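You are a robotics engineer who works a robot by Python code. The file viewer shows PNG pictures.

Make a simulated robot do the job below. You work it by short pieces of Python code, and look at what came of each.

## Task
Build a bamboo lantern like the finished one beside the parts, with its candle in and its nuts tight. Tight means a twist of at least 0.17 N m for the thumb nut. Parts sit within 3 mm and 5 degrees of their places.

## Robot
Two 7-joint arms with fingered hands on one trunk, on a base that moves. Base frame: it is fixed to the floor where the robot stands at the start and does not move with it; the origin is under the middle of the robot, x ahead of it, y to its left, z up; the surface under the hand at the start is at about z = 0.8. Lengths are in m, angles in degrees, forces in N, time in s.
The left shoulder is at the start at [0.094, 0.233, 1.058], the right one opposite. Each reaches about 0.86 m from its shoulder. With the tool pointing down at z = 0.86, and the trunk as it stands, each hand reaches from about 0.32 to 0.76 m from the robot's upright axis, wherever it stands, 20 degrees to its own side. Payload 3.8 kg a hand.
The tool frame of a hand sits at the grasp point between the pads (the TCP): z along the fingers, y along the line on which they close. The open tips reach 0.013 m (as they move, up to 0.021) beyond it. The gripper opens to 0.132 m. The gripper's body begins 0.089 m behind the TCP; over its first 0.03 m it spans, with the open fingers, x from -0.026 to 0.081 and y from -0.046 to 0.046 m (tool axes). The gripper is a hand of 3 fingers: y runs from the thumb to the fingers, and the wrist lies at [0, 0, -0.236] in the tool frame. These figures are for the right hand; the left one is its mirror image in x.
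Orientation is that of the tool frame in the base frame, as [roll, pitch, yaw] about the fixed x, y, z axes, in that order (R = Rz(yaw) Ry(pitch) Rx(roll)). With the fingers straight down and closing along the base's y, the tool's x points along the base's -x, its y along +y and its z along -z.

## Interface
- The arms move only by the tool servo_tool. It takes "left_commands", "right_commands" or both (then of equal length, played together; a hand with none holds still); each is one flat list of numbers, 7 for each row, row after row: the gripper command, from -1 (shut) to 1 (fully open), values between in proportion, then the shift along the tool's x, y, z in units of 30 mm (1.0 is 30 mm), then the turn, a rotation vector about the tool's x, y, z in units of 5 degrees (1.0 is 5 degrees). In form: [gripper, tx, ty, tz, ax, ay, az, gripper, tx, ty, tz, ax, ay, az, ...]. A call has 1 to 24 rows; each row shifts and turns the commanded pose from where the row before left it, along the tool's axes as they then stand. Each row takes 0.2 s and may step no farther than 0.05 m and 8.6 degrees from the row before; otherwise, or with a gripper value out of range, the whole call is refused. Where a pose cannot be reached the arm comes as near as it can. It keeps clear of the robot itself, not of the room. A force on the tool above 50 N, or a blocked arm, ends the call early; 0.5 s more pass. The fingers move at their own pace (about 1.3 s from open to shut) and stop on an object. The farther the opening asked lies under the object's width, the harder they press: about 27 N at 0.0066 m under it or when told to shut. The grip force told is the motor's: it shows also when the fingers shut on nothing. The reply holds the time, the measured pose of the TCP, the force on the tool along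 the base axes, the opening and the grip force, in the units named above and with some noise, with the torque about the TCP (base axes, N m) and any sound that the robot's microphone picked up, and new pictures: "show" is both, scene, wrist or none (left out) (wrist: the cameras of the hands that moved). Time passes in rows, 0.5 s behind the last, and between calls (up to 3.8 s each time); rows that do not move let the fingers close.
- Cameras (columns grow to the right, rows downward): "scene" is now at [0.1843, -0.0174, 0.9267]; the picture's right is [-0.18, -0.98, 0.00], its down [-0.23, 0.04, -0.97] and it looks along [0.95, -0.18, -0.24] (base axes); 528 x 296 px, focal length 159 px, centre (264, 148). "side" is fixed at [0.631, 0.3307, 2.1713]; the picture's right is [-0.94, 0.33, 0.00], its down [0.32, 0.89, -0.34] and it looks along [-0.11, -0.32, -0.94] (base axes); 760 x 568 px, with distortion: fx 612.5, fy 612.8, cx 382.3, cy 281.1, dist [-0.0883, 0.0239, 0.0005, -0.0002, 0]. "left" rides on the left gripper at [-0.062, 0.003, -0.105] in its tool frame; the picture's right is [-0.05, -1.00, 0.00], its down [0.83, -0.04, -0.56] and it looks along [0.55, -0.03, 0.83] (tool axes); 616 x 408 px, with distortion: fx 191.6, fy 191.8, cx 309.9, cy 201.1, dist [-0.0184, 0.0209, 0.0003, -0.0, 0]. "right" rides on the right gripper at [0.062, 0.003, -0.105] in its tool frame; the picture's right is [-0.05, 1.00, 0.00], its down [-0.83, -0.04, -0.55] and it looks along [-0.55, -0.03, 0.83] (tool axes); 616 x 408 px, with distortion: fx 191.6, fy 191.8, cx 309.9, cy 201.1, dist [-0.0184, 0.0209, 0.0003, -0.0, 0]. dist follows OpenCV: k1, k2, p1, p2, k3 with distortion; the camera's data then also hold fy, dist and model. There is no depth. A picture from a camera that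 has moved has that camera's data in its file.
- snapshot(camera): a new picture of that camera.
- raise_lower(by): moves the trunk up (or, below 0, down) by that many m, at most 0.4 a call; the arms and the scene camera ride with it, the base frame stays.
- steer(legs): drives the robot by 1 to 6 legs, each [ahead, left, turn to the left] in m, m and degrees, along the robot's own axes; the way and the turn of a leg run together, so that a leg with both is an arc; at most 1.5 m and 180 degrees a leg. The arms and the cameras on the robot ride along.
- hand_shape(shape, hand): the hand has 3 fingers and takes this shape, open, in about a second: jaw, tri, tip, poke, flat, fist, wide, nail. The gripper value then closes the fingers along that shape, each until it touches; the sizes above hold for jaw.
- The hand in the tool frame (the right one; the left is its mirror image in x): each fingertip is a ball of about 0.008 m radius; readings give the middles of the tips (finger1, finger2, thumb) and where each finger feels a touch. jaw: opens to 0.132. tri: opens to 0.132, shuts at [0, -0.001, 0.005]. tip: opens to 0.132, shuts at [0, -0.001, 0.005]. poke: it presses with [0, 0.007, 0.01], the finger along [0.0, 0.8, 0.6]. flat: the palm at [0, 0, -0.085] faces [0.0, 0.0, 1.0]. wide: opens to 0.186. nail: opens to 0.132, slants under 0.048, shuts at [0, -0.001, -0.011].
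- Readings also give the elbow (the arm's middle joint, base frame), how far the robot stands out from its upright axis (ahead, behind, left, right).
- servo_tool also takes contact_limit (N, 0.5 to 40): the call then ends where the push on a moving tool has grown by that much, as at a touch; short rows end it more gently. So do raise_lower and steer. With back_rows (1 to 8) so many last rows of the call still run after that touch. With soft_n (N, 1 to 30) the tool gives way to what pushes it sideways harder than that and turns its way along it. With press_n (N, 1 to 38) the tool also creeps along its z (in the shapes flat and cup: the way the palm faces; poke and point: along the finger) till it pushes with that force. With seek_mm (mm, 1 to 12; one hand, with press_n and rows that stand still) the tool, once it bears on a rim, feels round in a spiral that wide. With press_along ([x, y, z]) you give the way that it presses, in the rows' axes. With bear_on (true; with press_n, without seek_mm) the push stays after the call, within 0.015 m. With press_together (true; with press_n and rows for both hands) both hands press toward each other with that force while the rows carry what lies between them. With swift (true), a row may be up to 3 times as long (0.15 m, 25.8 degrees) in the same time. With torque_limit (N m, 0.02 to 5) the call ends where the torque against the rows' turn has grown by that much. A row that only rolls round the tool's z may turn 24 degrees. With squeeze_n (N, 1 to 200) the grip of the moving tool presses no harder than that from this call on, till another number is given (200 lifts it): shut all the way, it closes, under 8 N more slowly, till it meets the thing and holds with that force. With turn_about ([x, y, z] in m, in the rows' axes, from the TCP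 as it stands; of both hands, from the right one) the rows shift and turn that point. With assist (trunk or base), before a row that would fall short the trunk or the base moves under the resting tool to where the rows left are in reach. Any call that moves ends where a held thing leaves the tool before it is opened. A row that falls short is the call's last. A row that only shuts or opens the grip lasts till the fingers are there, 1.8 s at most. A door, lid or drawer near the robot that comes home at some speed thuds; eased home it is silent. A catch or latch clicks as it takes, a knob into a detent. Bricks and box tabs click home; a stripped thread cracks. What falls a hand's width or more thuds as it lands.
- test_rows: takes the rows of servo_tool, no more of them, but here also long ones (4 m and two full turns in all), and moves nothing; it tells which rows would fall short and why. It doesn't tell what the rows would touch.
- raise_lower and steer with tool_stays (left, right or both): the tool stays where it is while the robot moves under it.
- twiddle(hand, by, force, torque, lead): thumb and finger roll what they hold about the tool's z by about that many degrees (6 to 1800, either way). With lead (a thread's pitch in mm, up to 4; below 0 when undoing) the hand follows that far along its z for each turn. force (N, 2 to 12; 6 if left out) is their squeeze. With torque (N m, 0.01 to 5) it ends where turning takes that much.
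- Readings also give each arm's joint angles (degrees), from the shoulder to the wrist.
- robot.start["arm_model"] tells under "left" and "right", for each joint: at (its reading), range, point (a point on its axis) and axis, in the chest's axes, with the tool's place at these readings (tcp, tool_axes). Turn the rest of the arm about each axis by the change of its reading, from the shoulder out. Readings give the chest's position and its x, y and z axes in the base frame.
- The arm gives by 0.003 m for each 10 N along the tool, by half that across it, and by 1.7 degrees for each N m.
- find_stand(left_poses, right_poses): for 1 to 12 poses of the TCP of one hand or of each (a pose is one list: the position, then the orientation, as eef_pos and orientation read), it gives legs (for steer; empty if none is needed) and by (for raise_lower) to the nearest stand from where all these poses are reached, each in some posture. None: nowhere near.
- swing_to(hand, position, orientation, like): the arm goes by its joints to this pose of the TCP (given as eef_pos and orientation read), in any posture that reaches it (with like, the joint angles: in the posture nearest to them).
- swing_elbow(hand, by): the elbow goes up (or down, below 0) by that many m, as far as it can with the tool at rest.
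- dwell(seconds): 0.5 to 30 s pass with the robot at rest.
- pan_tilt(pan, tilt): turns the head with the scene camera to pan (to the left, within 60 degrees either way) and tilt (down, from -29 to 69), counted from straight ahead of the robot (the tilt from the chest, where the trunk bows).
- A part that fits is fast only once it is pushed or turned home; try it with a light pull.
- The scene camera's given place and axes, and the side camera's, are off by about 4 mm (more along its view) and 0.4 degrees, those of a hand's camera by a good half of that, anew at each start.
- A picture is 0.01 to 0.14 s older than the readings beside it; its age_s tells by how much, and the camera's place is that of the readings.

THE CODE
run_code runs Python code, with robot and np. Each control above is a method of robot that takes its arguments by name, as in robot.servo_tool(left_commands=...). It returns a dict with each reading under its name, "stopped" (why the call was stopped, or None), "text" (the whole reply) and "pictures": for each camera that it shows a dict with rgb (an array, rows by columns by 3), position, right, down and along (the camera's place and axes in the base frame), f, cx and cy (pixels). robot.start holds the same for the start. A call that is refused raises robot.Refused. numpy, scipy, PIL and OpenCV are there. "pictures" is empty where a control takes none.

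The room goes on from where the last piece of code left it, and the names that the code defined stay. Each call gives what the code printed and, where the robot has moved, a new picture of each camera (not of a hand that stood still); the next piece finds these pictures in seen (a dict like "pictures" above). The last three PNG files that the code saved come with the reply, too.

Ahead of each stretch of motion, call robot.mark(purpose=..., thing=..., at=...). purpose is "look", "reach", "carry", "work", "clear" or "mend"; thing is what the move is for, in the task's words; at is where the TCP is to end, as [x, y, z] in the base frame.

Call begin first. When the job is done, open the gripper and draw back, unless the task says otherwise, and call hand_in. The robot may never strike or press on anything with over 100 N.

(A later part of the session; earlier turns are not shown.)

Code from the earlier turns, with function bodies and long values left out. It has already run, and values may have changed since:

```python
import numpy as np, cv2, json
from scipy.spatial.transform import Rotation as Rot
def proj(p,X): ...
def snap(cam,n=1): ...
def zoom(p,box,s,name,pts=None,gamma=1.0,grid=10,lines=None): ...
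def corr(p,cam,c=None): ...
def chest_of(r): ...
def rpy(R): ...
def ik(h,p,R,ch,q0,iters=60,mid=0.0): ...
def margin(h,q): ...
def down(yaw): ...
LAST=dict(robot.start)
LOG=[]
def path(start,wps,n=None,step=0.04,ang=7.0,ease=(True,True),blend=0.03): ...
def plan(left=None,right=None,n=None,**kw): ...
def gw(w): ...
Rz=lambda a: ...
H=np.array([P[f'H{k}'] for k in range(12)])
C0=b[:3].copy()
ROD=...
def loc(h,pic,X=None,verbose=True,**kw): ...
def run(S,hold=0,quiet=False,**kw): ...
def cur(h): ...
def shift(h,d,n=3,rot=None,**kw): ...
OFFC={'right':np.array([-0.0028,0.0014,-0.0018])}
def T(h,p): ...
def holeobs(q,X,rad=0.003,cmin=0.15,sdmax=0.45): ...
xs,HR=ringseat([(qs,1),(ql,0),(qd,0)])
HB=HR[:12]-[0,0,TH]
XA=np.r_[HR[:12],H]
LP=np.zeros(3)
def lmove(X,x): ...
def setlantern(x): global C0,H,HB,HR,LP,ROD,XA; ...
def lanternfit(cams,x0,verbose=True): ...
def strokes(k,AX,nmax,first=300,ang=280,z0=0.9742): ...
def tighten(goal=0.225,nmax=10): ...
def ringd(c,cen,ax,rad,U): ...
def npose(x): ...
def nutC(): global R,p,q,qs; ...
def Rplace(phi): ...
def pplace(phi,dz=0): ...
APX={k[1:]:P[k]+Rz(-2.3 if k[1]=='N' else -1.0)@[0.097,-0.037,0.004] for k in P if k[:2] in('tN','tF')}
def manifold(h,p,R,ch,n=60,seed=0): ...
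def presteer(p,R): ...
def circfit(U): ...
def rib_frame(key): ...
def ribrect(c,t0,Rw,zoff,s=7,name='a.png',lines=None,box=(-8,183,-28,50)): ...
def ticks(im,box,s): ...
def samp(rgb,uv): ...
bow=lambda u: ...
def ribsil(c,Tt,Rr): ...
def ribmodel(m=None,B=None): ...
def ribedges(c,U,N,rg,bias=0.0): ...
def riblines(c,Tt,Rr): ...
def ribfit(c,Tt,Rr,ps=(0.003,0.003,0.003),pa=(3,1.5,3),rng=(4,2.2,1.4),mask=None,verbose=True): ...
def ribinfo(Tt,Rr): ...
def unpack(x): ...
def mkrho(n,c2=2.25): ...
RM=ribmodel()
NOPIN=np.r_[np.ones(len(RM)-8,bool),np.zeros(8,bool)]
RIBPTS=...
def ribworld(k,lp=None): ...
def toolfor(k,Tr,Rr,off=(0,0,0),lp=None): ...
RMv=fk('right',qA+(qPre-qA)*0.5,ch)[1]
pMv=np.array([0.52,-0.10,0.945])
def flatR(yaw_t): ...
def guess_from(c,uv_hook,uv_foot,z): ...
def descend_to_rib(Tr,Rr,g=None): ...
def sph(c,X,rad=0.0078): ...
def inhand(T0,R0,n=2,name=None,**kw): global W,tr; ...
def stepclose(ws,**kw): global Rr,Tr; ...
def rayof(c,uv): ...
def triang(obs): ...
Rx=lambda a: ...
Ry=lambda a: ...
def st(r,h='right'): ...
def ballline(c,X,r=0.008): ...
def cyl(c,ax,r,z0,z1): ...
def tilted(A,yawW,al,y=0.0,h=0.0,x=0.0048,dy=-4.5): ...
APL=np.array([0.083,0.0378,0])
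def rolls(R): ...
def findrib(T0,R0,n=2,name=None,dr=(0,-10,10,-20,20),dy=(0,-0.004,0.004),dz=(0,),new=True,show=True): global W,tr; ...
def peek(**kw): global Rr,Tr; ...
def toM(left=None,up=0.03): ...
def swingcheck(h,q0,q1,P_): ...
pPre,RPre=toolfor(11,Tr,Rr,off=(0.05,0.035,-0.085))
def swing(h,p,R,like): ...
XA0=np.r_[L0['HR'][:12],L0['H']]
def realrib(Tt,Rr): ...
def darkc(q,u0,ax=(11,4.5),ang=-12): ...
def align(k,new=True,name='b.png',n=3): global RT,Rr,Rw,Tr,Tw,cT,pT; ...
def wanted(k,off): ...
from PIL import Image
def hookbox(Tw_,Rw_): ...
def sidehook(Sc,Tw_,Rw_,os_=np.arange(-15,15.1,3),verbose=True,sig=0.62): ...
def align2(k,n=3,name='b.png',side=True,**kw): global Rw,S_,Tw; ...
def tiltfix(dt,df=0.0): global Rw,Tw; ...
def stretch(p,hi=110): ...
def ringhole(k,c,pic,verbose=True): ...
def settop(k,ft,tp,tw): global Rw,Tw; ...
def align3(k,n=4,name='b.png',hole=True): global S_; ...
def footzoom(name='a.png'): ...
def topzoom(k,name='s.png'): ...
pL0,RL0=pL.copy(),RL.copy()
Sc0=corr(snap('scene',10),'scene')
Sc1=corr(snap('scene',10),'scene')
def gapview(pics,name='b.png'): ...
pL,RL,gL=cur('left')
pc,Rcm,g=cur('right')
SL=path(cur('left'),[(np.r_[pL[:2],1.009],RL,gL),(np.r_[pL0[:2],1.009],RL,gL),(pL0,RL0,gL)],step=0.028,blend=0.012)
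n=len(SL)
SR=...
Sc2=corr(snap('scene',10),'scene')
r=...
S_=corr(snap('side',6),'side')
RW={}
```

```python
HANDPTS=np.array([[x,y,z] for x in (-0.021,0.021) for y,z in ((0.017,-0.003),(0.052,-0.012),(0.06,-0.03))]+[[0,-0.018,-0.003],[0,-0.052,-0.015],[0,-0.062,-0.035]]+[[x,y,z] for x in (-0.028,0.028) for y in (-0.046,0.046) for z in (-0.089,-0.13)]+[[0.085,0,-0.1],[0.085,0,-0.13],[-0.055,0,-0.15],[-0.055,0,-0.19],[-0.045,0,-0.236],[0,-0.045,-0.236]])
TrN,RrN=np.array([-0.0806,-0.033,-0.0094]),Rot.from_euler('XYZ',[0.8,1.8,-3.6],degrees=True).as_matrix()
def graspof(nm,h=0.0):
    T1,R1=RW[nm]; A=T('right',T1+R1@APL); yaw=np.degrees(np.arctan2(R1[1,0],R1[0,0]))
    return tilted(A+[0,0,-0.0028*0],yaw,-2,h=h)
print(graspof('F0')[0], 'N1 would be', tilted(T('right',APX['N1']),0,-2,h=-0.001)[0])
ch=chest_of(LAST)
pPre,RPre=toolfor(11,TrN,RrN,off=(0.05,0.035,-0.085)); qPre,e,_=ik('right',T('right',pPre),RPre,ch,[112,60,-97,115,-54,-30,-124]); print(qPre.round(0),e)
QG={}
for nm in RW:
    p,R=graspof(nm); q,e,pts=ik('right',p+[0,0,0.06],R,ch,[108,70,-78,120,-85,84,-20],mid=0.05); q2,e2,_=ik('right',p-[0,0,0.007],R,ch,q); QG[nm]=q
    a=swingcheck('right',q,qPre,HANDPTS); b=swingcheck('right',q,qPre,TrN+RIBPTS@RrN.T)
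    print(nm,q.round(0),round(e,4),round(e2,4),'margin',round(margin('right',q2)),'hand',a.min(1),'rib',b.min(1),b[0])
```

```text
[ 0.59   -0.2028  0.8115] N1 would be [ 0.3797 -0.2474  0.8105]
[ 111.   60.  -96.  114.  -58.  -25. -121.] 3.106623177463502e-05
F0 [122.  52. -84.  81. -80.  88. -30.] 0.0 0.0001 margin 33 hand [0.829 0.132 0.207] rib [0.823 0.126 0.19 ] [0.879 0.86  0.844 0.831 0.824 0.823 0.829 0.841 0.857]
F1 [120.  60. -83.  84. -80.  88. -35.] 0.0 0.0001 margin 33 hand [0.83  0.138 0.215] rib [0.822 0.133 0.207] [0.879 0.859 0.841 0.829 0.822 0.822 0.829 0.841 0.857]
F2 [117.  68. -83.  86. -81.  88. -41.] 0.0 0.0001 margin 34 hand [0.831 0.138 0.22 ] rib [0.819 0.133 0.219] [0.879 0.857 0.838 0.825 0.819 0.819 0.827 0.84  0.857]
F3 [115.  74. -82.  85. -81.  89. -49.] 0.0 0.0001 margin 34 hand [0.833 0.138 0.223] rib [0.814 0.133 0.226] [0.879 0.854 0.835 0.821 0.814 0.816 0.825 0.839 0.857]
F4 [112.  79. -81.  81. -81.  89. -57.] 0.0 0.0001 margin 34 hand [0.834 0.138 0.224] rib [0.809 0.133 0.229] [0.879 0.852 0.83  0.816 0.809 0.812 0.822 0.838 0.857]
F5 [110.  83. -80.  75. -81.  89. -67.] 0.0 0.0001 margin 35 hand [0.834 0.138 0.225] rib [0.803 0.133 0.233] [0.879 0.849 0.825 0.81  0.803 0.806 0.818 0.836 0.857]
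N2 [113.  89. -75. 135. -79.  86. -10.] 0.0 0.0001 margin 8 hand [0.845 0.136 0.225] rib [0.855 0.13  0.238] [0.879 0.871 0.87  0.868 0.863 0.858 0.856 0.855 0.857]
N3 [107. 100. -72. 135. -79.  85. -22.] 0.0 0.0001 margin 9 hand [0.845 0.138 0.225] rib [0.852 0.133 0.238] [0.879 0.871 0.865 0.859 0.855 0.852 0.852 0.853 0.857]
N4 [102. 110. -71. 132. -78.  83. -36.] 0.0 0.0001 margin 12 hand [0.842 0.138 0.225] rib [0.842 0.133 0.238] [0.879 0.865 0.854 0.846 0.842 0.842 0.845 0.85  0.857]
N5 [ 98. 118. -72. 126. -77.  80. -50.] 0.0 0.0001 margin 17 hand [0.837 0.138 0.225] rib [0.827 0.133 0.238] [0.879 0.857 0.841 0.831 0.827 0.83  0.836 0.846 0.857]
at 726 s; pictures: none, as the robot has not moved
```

```python
L_=snap('left',2); q,ptL,RtL=loc('left',L_,HR[:12]); dL=np.r_[C0[:2],0.9775]-ptL; print('left off',dL*1e3)
pc,Rcm,g=cur('right'); pL,RL,gL=cur('left'); pLc=pL+dL
pPre,RPre=toolfor(11,TrN,RrN,off=(0.055,0.035,-0.09)); pMid,RMid=toolfor(11,TrN,RrN,off=(0.012,0.008,-0.033))
robot.mark(purpose='clear',thing='rib',at=[float(x) for x in pPre])
p1=pc+[0,0,-0.005]
SR=[(pc+[0,0,-0.003],Rcm,g),(p1,Rcm,g),(p1,Rcm,gw(0.010)),(p1,Rcm,gw(0.016)),(p1,Rcm,gw(0.018))]
SR+=path((p1,Rcm,gw(0.018)),[(T('right',pMid),RMid,gw(0.018)),(T('right',pPre),RPre,gw(0.018))],step=0.025,blend=0.02)
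n=len(SR); ws=[0.018]*(n-5)+[0.026,0.033,0.038,0.042,0.044]
SL=[(pL+dL*min(1,(i+1)/3),RL,gw(w)) for i,w in enumerate(ws)]
r=run({'left':SL,'right':SR},hold=2); st(r,'left')
S_=corr(snap('side',4),'side'); x=lanternfit([(S_,XA0)],LP); topzoom(11)
```

```text
left true-read [-1.7 -1.3 -2.2] [ 0.09 -0.08  0.11] n 7 maxres 0.33
left off [0.7864 3.7462 0.3731]
t 729.4 stopped: None
  left [0.4439, 0.1343, 0.9785] [-180.0, -0.1, 40.7] F [-0.8, -1.0, 3.2] T [0.03, 0.01, -0.03] w 0.0423 g 0.1 q [118.8, 79.5, -62.5, 115.4, -69.5, 101.6, -162.9]
  right [0.5575, -0.0042, 0.9558] [-117.7, -86.0, 1.9] F [1.2, 0.3, 0.1] T [0.0, 0.02, -0.02] w 0.0171 g 0.1 q [110.2, 61.5, -93.9, 114.9, -56.6, -23.7, -122.5]
  | left_mean force: [-0.31, -0.77, 1.42]
  | right_mean force: [0.27, -0.16, -0.25]
  | left joints allow a turn about the tool's z of: [10.0, -340.0]
  | right joints allow a turn about the tool's z of: [360.0, -80.0]
729.4 [0.4439, 0.1343, 0.9785] w 0.0423 g 0.1 F [-0.8, -1.0, 3.2] [[-11.1, 30.7, 5.1], [11.3, 29.2, 4.6], [0.5, -29.8, 4.4]] touch None
lantern [-22.11  17.1  -11.65] [12] med res 0.14
at 729 s; pictures: scene, right, left, side, s.png
```

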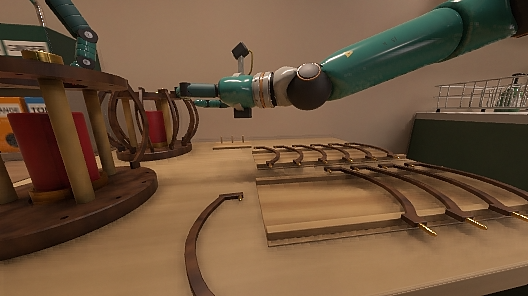

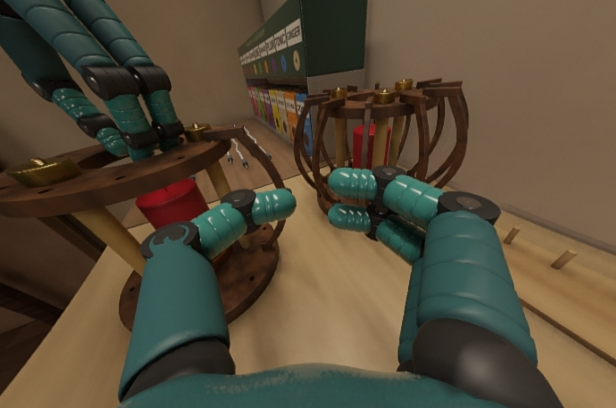

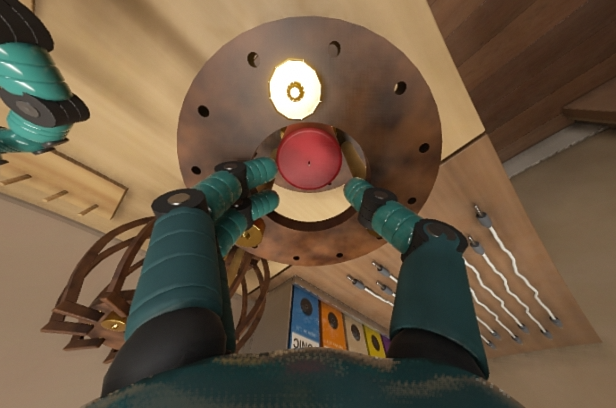

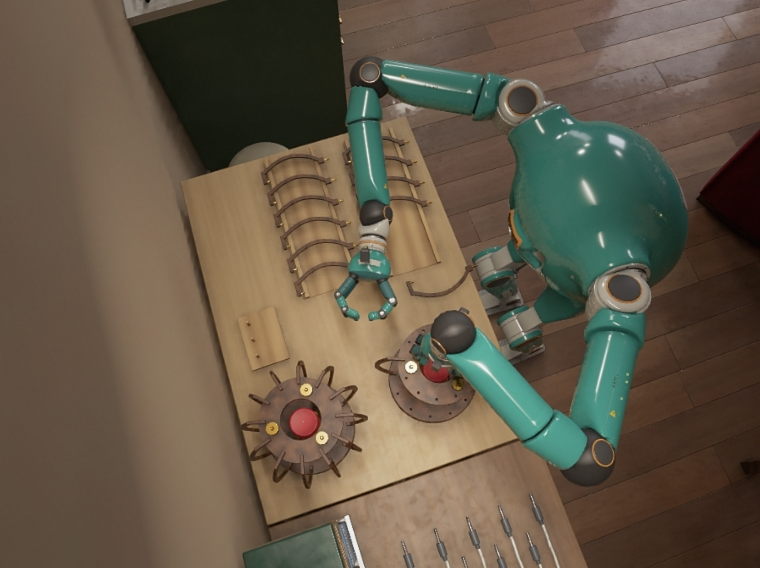

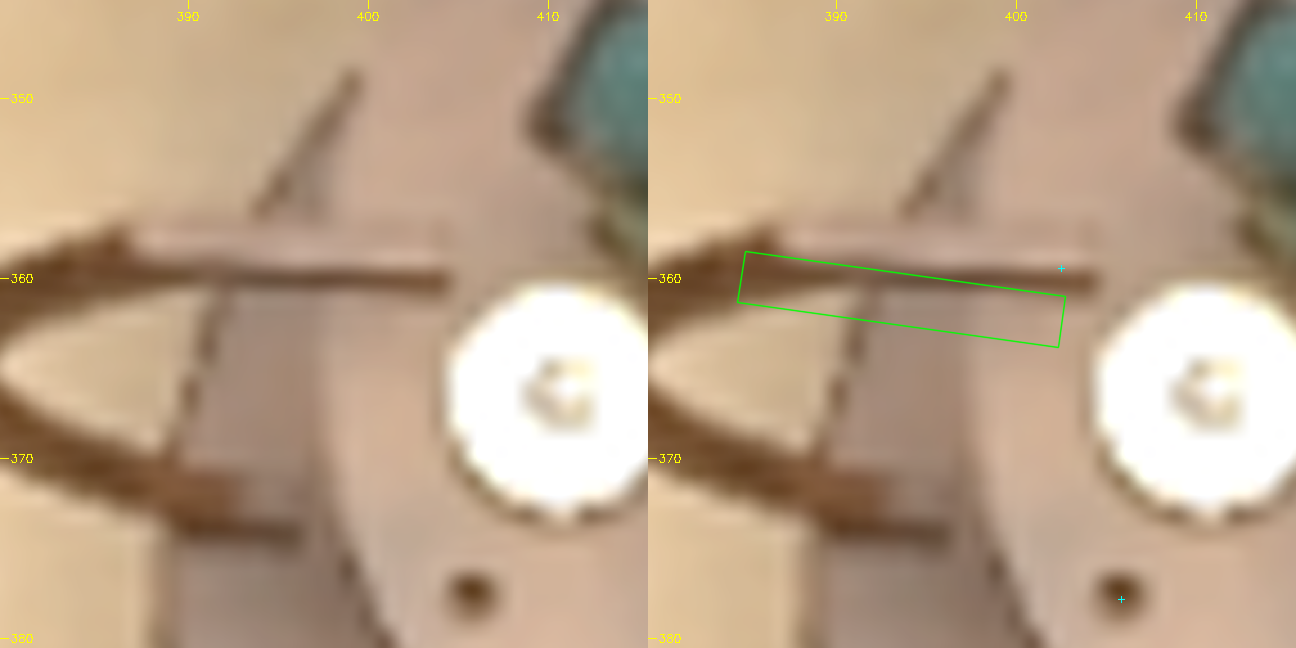

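```python
def ribpose(c,k,verbose=True):
    Hk,Rd=ribworld(k); T1,R1=ribfit(c,Hk,Rd,ps=(0.0004,0.0007,0.0007),pa=(4,0.4,0.4),rng=(2,1.2,0.9),mask=NOPIN&(RM[:,0]>30),verbose=False)
    ap=Rd.T@(T1+R1@APL-Hk)-APL
    if verbose: print('  rib',k,'apex off',(ap*1e3).round(1),'twist',rolls(Rd.T@R1).round(1),ribfit.info)
    return T1,R1
T1,R1=ribpose(S_,11); sidehook(S_,*ribworld(11))
pL,RL,gL=cur('left'); robot.mark(purpose='work',thing='lantern',at=[float(x) for x in pL])
r=run({'left':[(pL+[0,0,-0.0007],RL,gw(0.048)),(pL+[0,0,-0.0015],RL,gw(0.050))]},hold=2); st(r,'left')
```

```text
rib 11 apex off [-0.1  0.7  2.5] twist [ 2.9  0.2 -0.9] (np.int64(107), np.float64(0.09553303781893761))
  side hook dw 1.20 [0.6 0.8 0.8 0.9 1.4 1.6 1.7 1.2 1.4 1.9 1.9] [12. 13. 12. 12. 14. 11. 19. 13. 12. 14. 16.]
t 731.1 stopped: None
  left [0.4444, 0.1329, 0.9789] [179.5, -0.1, 40.6] F [-1.5, -2.6, 9.9] T [-0.43, -0.28, -0.1] w 0.0468 g 0.1 q [118.6, 79.8, -62.3, 115.7, -69.6, 101.2, -163.0]
  | left_mean force: [-0.95, -2.01, 6.06]
  | right_mean force: [-0.18, 0.13, 0.02]
  | left joints allow a turn about the tool's z of: [10.0, -340.0]
731.1 [0.4444, 0.1329, 0.9789] w 0.0468 g 0.1 F [-1.5, -2.6, 9.9] [[-11.5, 31.5, 4.9], [12.2, 31.5, 5.4], [0.0, -31.0, 3.0]] touch None
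at 731 s; pictures: scene, left, side
```

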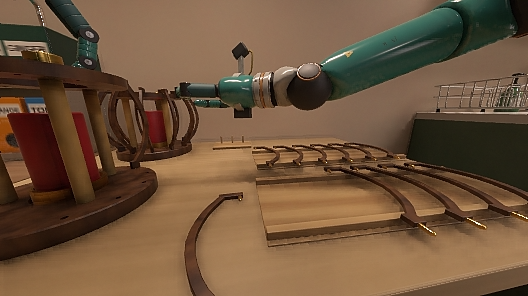

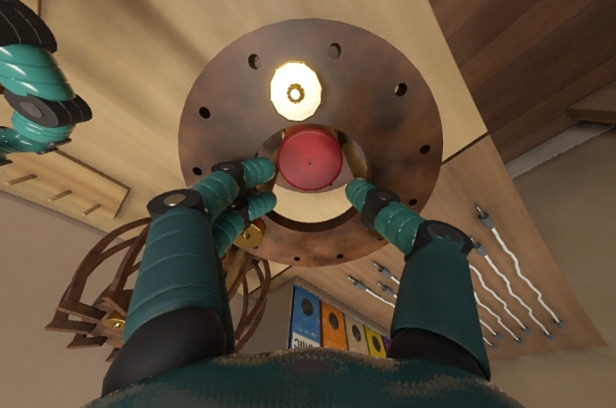

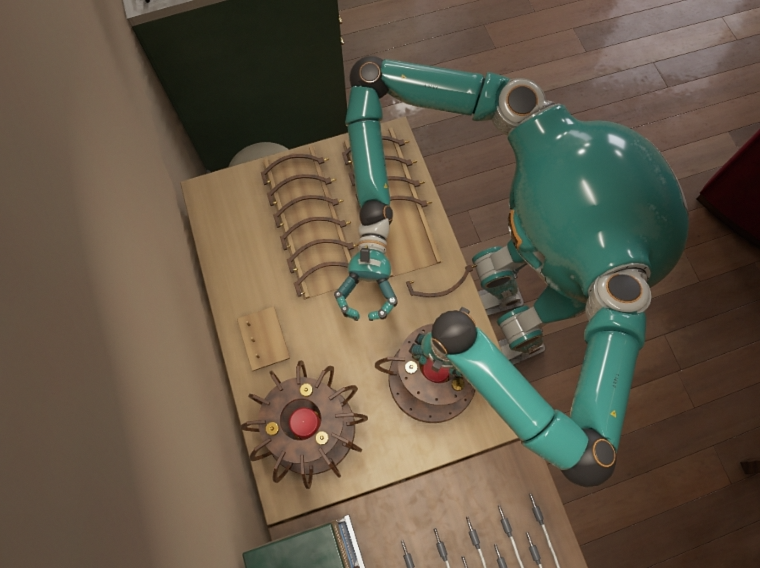

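```python
pL,RL,gL=cur('left')
r=shift('left',-RL[:,1]*0.0025,n=2,hold=2); st(r,'left')
def ftm(n=6,h='left'):
    rs=[robot.snapshot(camera='scene') for i in range(n)]
    if h+'_ft_force' not in rs[0]: return None
    return np.mean([x[h+'_ft_force'] for x in rs],0),np.mean([x[h+'_torque'] for x in rs],0)
print(ftm()); L_=snap('left',2); q,ptL,RtL=loc('left',L_,HR[:12]); print((ptL-C0)@RL*1e3)
Image.fromarray(zoom(L_,(200,100,420,280),5,None,None,0.7,50)).save('a.png')
```

```text
t 732.1 stopped: None
  left [0.443, 0.1364, 0.9784] [179.7, -0.2, 40.6] F [-0.9, -3.0, 7.7] T [-0.24, -0.17, -0.06] w 0.0465 g 0.1 q [118.4, 80.2, -62.3, 116.0, -69.6, 101.2, -163.1]
  | left_mean force: [0.11, -3.41, 4.92]
  | right_mean force: [0.28, -0.1, -0.36]
  | left joints allow a turn about the tool's z of: [10.0, -340.0]
732.1 [0.443, 0.1364, 0.9784] w 0.0465 g 0.1 F [-0.9, -3.0, 7.7] [[-12.4, 32.0, 6.1], [12.2, 31.8, 5.5], [0.5, -30.2, 3.9]] touch None
None
  left true-read [-1.9 -4.8 -1.3] [ 0.11  0.02 -0.16] n 7 maxres 0.54
[  -1.075    -1.0013 -153.6096]
at 732 s; pictures: scene, side, a.png
```

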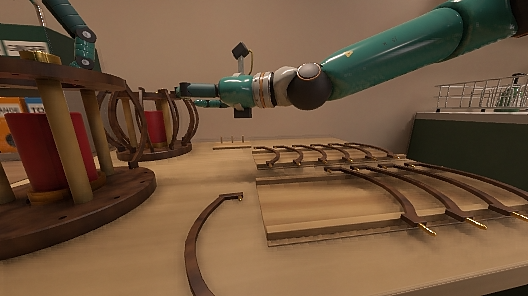

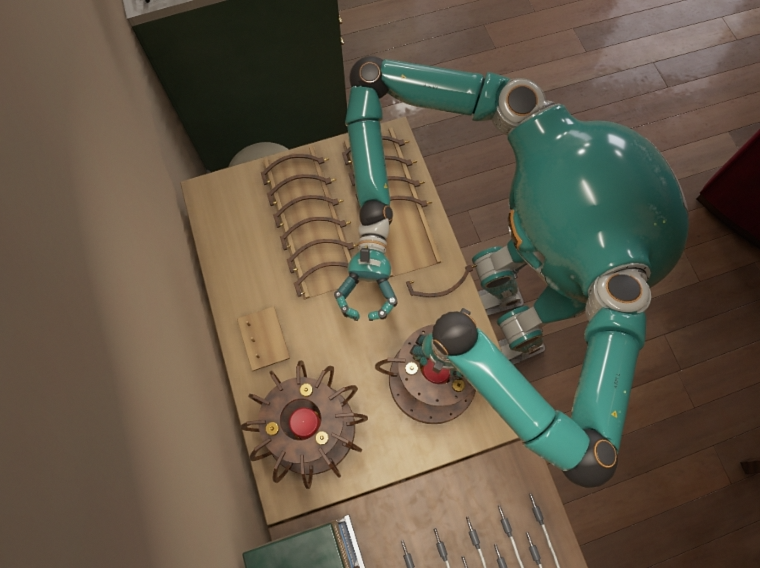

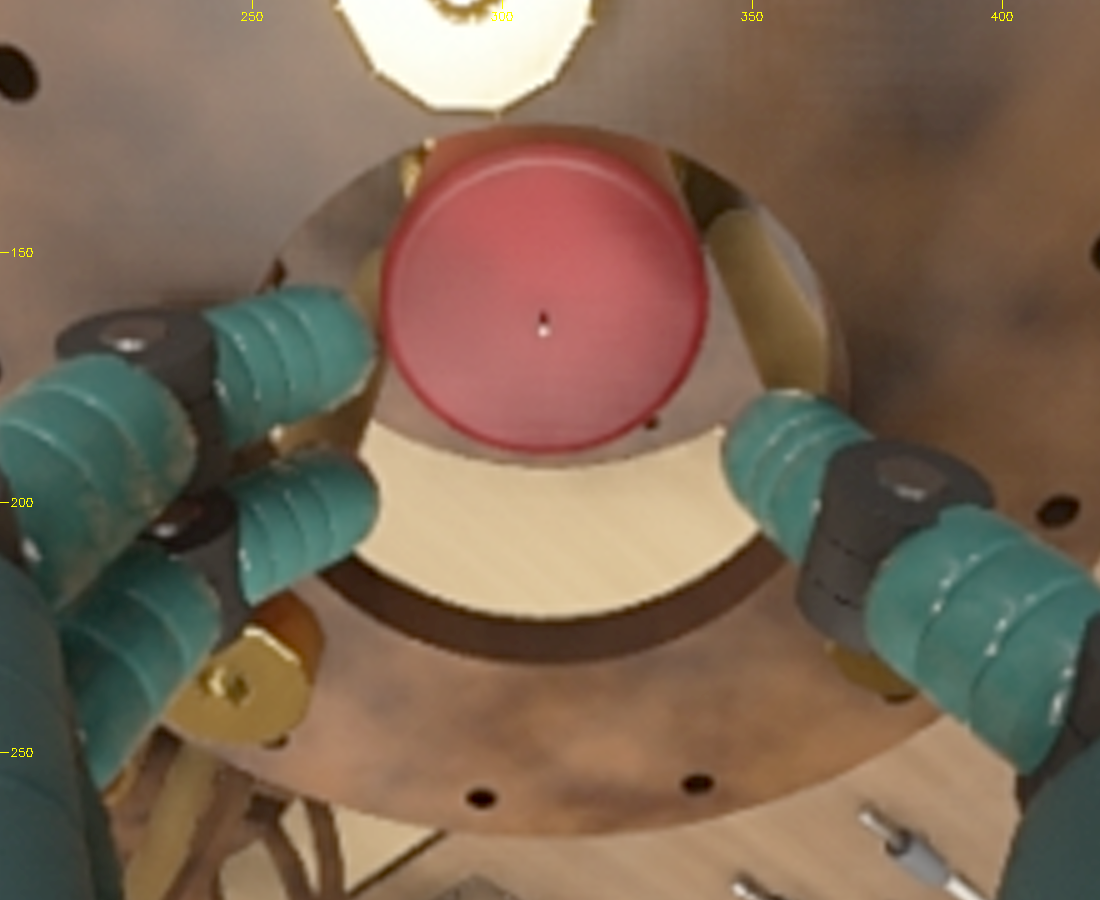

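```python
S_=corr(snap('side',3),'side'); x=lanternfit([(S_,XA0)],LP+[-1,2.5,0]); setlantern(x)
pL,RL,gL=cur('left'); back=-np.r_[x[:2]-[-22.1,17.3],0]*1e-3
ts=[0.1,0.28,0.5,0.72,0.9,1.0]
r=run({'left':[(pL+back*t,Rz(30*t)@RL,gL) for t in ts]}); st(r,'left')
S_=corr(snap('side',3),'side'); Image.fromarray(zoom(S_,(360,300,500,440),6,None,proj(S_,lmove(XA0,[-22.1,17.3,LP[2]+30])),0.8,20)).save('s.png')
```

```text
lantern [-21.96  19.42 -11.17] [13] med res 0.18
t 733.9 stopped: None
  left [0.4425, 0.136, 0.9797] [179.3, -0.3, 70.6] F [0.1, -0.8, 2.7] T [0.07, -0.06, -0.02] w 0.0451 g 0.1 q [119.7, 80.6, -64.5, 116.6, -69.7, 99.9, -133.3]
  | left_touch: [[-0.0148, 0.0364, 0.0078], -, [-0.0043, -0.0379, 0.0053]]
  | left joints allow a turn about the tool's z of: [40.0, -310.0]
733.9 [0.4425, 0.136, 0.9797] w 0.0451 g 0.1 F [0.1, -0.8, 2.7] [[-11.9, 29.4, 4.7], [12.2, 31.8, 5.5], [0.5, -30.2, 3.9]] touch [[-14.8, 36.4, 7.8], None, [-4.3, -37.9, 5.3]]
Traceback (most recent call last):
  File "code247", line 5, in <module>
    S_=corr(snap('side',3),'side'); Image.fromarray(zoom(S_,(360,300,500,440),6,None,proj(S_,lmove(XA0,[-22.1,17.3,LP[2]+30])),0.8,20)).save('s.png')
                                                                                             ~~~~~^^^^^^^^^^^^^^^^^^^^^^^^^^^
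  File "code95", line 3, in lmove
    def lmove(X,x): return (np.array(X)-L0['C0'])@Rz(x[2]).T+L0['C0']+np.r_[x[:2]*1e-3,0]
                                                                            ~~~~~^~~~~
TypeError: can't multiply sequence by non-int of type 'float'
at 734 s; pictures: scene, left, side
```

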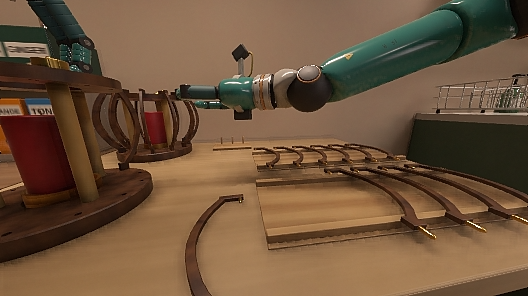

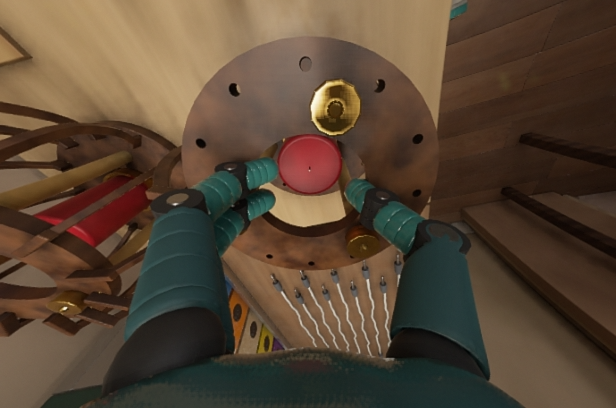

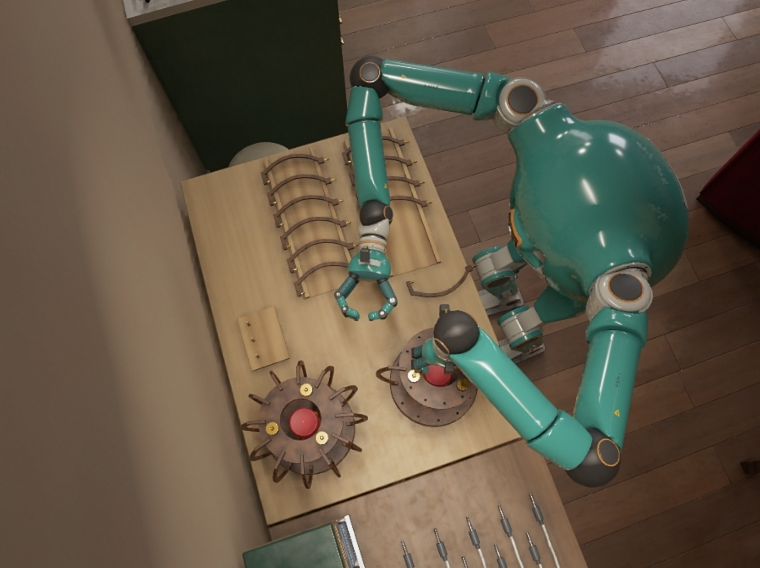

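```python
def findlantern(x0,da=(0,),dxy=((0,0),),verbose=True):
    global S_
    S_=corr(snap('side',3),'side'); best=None
    for a in da:
        for d in dxy:
            x=np.array(x0,float)+[d[0],d[1],a]; K,UV=holeobs(S_,lmove(XA0,x),0.00275)
            if len(K)<4: continue
            x=lanternfit([(S_,XA0)],x,False); K,UV=holeobs(S_,lmove(XA0,x),0.00275)
            if len(K)<4: continue
            e=np.linalg.norm(proj(S_,lmove(XA0,x)[K])-UV,axis=1); sc=(e<0.6).sum()-np.median(e)
            if best is None or sc>best[0]: best=(sc,x,len(K),np.median(e))
    if verbose: print('lantern',best[1].round(2),'n',best[2],'good %.1f med %.2f'%(best[0],best[3]))
    return best[1]
x=findlantern(LP,da=np.arange(2,22,2.5),dxy=[(a,b) for a in (-4,0,4) for b in (0,4,8)]); setlantern(x)
Image.fromarray(zoom(S_,(360,300,500,440),6,None,proj(S_,XA),0.8,20)).save('s.png')
```

```text
lantern [-21.78  25.09  -1.04] n 13 good 10.7 med 0.28
at 734 s; pictures: s.png
```

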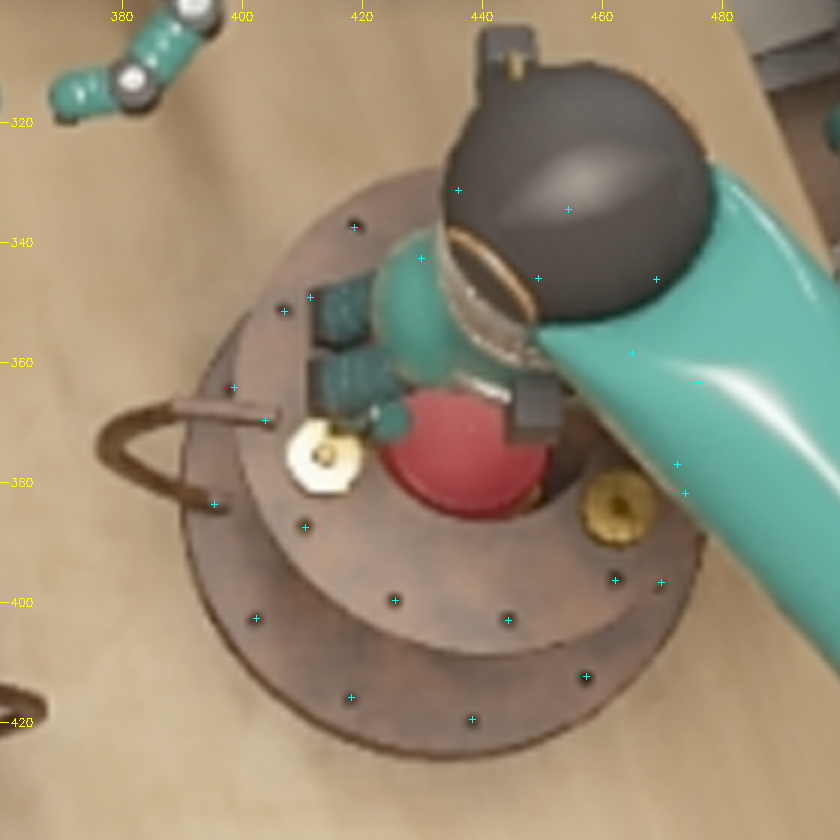

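```python
RG=0.0599; ZG=0.9745
def ringgrip(th,c=None,dz=0.0):
    """left pose (commanded) gripping the ring at azimuth th, thumb outside"""
    c=C0 if c is None else c; d=np.array([np.cos(np.radians(th)),np.sin(np.radians(th)),0])
    return T('left',np.r_[c[:2],ZG+dz]+RG*d),down(th-90)
print(ringgrip(180)[1][:,1], {k:np.degrees(np.arctan2(*(v-C0)[1::-1])).round(1) for k,v in ROD.items()}, LP)
q=np.array(LAST['left_joint angles'],float); ch=chest_of(LAST)
for th in (180,200,230,260,290,310,230,170,140):
    p,R=ringgrip(th); q,e,pts=ik('left',p,R,ch,q,40,0.05); print(th,q.round(0),round(e,4),round(margin('left',q)),pts[3].round(3))
```

```text
[ 1. -0.  0.] {'A': np.float64(0.1), 'B': np.float64(120.1), 'C': np.float64(-119.9)} [-21.7789  25.0893  -1.0445]
180 [ 123.   87.  -67.  128.  -65.   97. -109.] 0.0 16 [0.266 0.411 1.163]
200 [126.  84. -70. 127. -65.  95. -86.] 0.0 17 [0.281 0.397 1.171]
230 [130.  78. -75. 123. -65.  93. -55.] 0.0 21 [0.303 0.374 1.18 ]
260 [132.  74. -79. 117. -67.  92. -28.] 0.0 23 [0.318 0.356 1.186]
290 [133.  72. -82. 110. -68.  92.  -3.] 0.0 23 [0.324 0.347 1.188]
310 [133.  72. -84. 106. -68.  92.  13.] 0.0 23 [0.325 0.347 1.187]
230 [130.  78. -75. 123. -65.  94. -55.] 0.0 21 [0.303 0.374 1.18 ]
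170 [ 124.   89.  -68.  128.  -65.   96. -121.] 0.0 16 [0.256 0.417 1.165]
140 [ 119.   93.  -65.  125.  -66.   98. -157.] 0.0 15 [0.241 0.428 1.157]
at 734 s; pictures: none, as the robot has not moved
```

```python
pL,RL,gL=cur('left'); THL=180.1; p,R=ringgrip(THL)
robot.mark(purpose='reach',thing='lantern',at=[float(x) for x in p])
S=plan(left=[(pL+[0,0,0.024],RL,gw(0.045)),(p+[0,0,0.027],R,gw(0.062)),(p,R,gw(0.062))],step=0.025,blend=0.012)
r=run(S,squeeze_n=20); st(r,'left')
x=findlantern(LP); setlantern(x)
L_=snap('left',2); q,ptL,RtL=loc('left',L_,HR[:12]); print((ptL-(ringgrip(THL)[0]+OFFC['left']))@R*1e3)
```

```text
t 736.1 stopped: None
  left [0.3874, 0.1407, 0.9752] [179.9, 0.2, 90.3] F [0.2, -0.4, 0.1] T [0.0, -0.02, 0.03] w 0.0616 g 0.0 q [120.4, 86.8, -61.5, 127.6, -64.0, 98.9, -107.7]
  | left joints allow a turn about the tool's z of: [70.0, -280.0]
736.1 [0.3874, 0.1407, 0.9752] w 0.0616 g 0.0 F [0.2, -0.4, 0.1] [[-12.7, 39.4, 4.6], [12.5, 38.6, 5.4], [0.6, -40.8, 4.2]] touch None
lantern [-22.22  24.98  -0.18] n 16 good 12.7 med 0.32
  left true-read [-1.8 -2.4 -1.4] [ 0.11 -0.05  0.18] n 5 maxres 0.33
[-0.5649  2.6284  0.7315]
at 736 s; pictures: scene, left, side
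```

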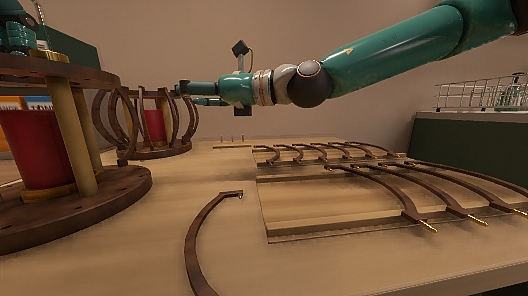

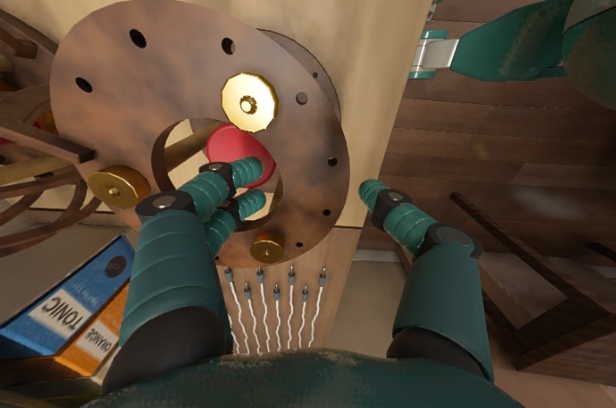

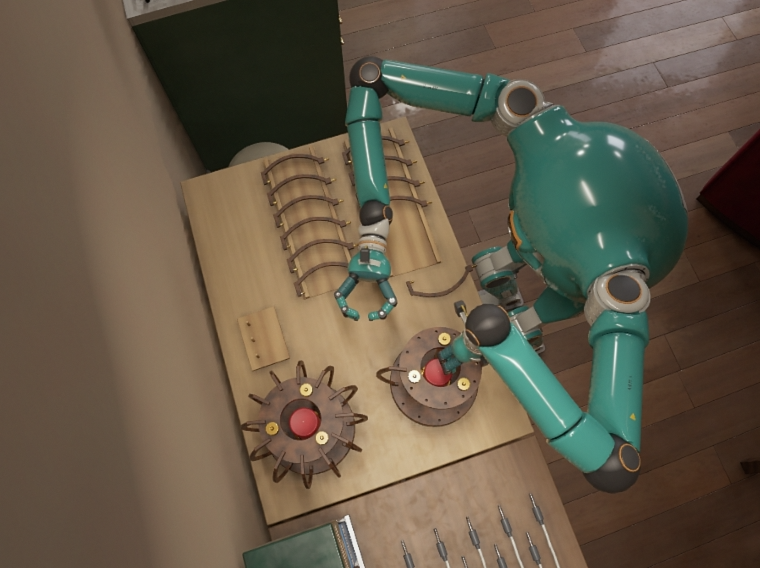

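```python
LPC=np.array([-22.0,17.3]); GO=gw(0.062); GC=gw(0.034)
def turnrows(ang,p0=None,R0=None,cen=None,opn=True):
    """left rows: close on the ring, turn the lantern to the angle ang (and back to its place), open"""
    pL,RL,gL=cur('left'); p0=pL if p0 is None else p0; R0=RL if R0 is None else R0
    c=T('left',np.r_[C0[:2],0]); c[2]=p0[2]; d=np.r_[((LPC if cen is None else cen)-LP[:2])*1e-3,0]; da=ang-LP[2]
    S=[(pL+(p0-pL)*min(1,(i+1)/2),R0,gw(w)) for i,w in enumerate((0.053,0.046,0.040,0.034,0.034))]
    n=int(np.ceil(abs(da)/6.5))+1; w=np.ones(n); w[0]=0.5; w[-1]=0.5; ts=np.cumsum(w)/w.sum()
    S+=[(c+d*t+Rz(da*t)@(p0-c),Rz(da*t)@R0,GC) for t in ts]; p1,R1,_=S[-1]
    S+=[(p1,R1,GC)]+([(p1,R1,gw(0.05)),(p1,R1,GO)] if opn else []); return S
pL,RL,gL=cur('left'); SL=turnrows(18.5,pL-RL[:,1]*0.0022,opn=False)
robot.mark(purpose='work',thing='lantern',at=[float(x) for x in SL[-1][0]])
r=run({'left':SL}); st(r,'left')
x=findlantern(np.r_[LPC,18.5],da=(0,-3,3,-6),dxy=[(0,0),(0,3),(3,0),(-3,0),(0,-3)]); setlantern(x); ribpose(S_,11);
```

```text
t 738.6 stopped: stopped in row 7 (left hand): the held thing left the tool; the commanded pose is now the measured one
  left [0.3845, 0.1402, 0.9855] [179.6, 0.3, 90.2] F [-2.4, 0.6, 14.8] T [0.0, 0.57, 0.01] w 0.0363 g 0.1 q [122.1, 87.1, -61.9, 127.2, -63.0, 99.3, -107.8]
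  | left joints allow a turn about the tool's z of: [70.0, -280.0]
  | stopped in row 7 (left hand): the held thing left the tool; the commanded pose is now the measured one
738.6 [0.3845, 0.1402, 0.9855] w 0.0363 g 0.1 F [-2.4, 0.6, 14.8] [[-11.5, 25.2, 5.7], [12.4, 24.9, 4.9], [-0.2, -28.9, 4.4]] touch None
lantern [-27.53  24.04   4.41] n 15 good 12.6 med 0.35
  rib 11 apex off [-0.   1.   0.6] twist [-0.3  1.1 -0.3] (np.int64(58), np.float64(0.20285423911489428))
at 739 s; pictures: scene, left, side
```

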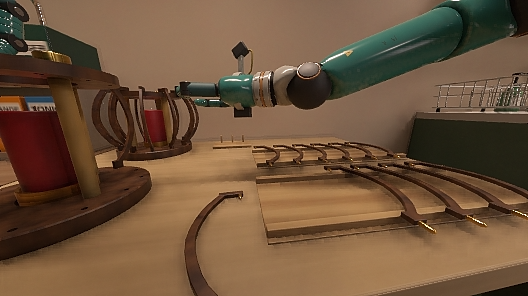

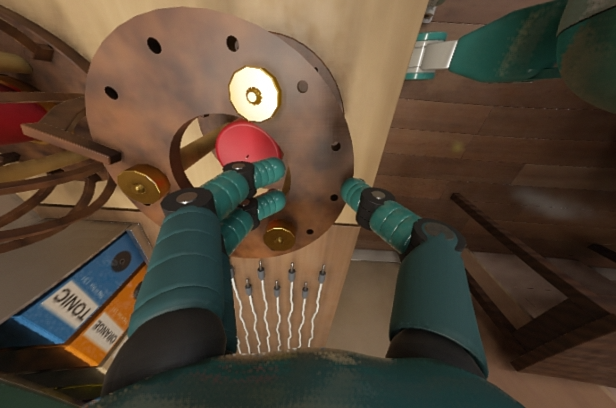

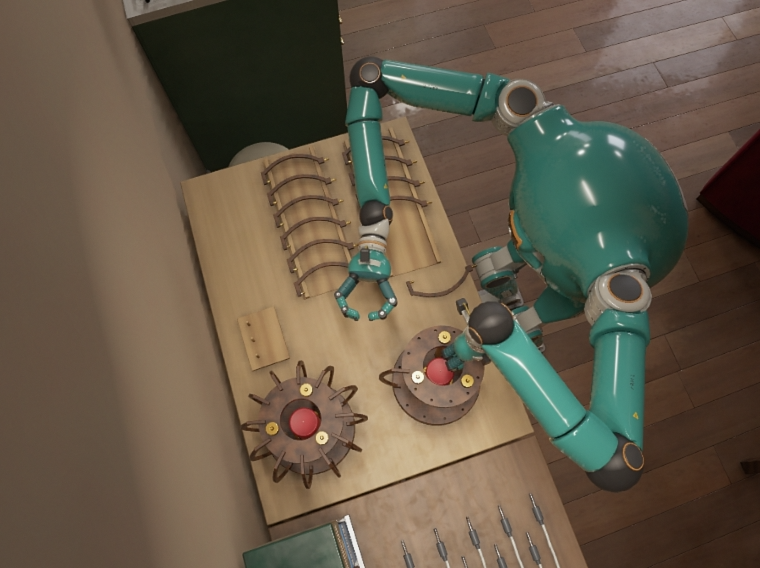

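```python
print(LOG[-1]['text'])
Sc_=corr(snap('scene',6),'scene'); Image.fromarray(zoom(Sc_,(0,0,200,280),3.5,None,proj(Sc_,np.r_[H,HB]),0.7,20)).save('b.png')
L_=snap('left',4); q,ptL,RtL=loc('left',L_,HR[:12]); Image.fromarray(zoom(L_,(180,100,440,280),4.5,None,proj(q,HR[:12]),0.6,20)).save('a.png')
W=snap('right',3); Image.fromarray(zoom(W,(0,20,300,340),3,None,None,0.6,20)).save('w.png')
```

```text
clock: 738.6
left_eef_pos: [0.3845, 0.1402, 0.9855]
left_orientation: [179.6, 0.3, 90.2]
left_ft_force: [-2.4, 0.6, 14.8]
left_torque: [0.0, 0.57, 0.01]
left_gripper_width: 0.0363
left_finger_force: 0.1
left_shape: jaw
left_fingertips: [[-0.0115, 0.0252, 0.0057], [0.0124, 0.0249, 0.0049], [-0.0002, -0.0289, 0.0044]]
left_joint angles: [122.1, 87.1, -61.9, 127.2, -63.0, 99.3, -107.8]
left_elbow: [0.27, 0.4087, 1.1577]
right_eef_pos: [0.5569, -0.0053, 0.9557]
right_orientation: [-117.8, -86.2, 2.0]
right_ft_force: [0.5, -0.1, 0.1]
right_torque: [-0.01, -0.01, -0.01]
right_gripper_width: 0.0171
right_finger_force: 0.0
right_shape: nail
right_fingertips: [[0.0122, 0.0166, -0.0104], [-0.0118, 0.0171, -0.0117], [0.0003, -0.0188, -0.011]]
right_joint angles: [110.5, 61.6, -93.8, 115.0, -56.2, -23.6, -122.7]
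right_elbow: [0.3721, -0.4851, 1.0707]
left joints allow a turn about the tool's z of: [70.0, -280.0]
trunk travel left (down, up): [-0.354, 0.128]
robot x, y, heading: [0.0007, -0.0777, 0.4]
stands out: [0.599, 0.28, 0.552, 0.477]
chest position: [0.0484, -0.0799, 1.0533]
chest axes: [[0.8778, 0.0031, -0.479], [-0.0034, 1.0, 0.0001], [0.479, 0.0016, 0.8778]]
head pan, tilt: [-10.6, 13.7]
stopped in row 7 (left hand): the held thing left the tool; the commanded pose is now the measured one
  left true-read [-0.4 -1.8 -1.7] [-0.08 -0.28  0.2 ] n 5 maxres 0.44
at 739 s; pictures: b.png, a.png, w.png
```

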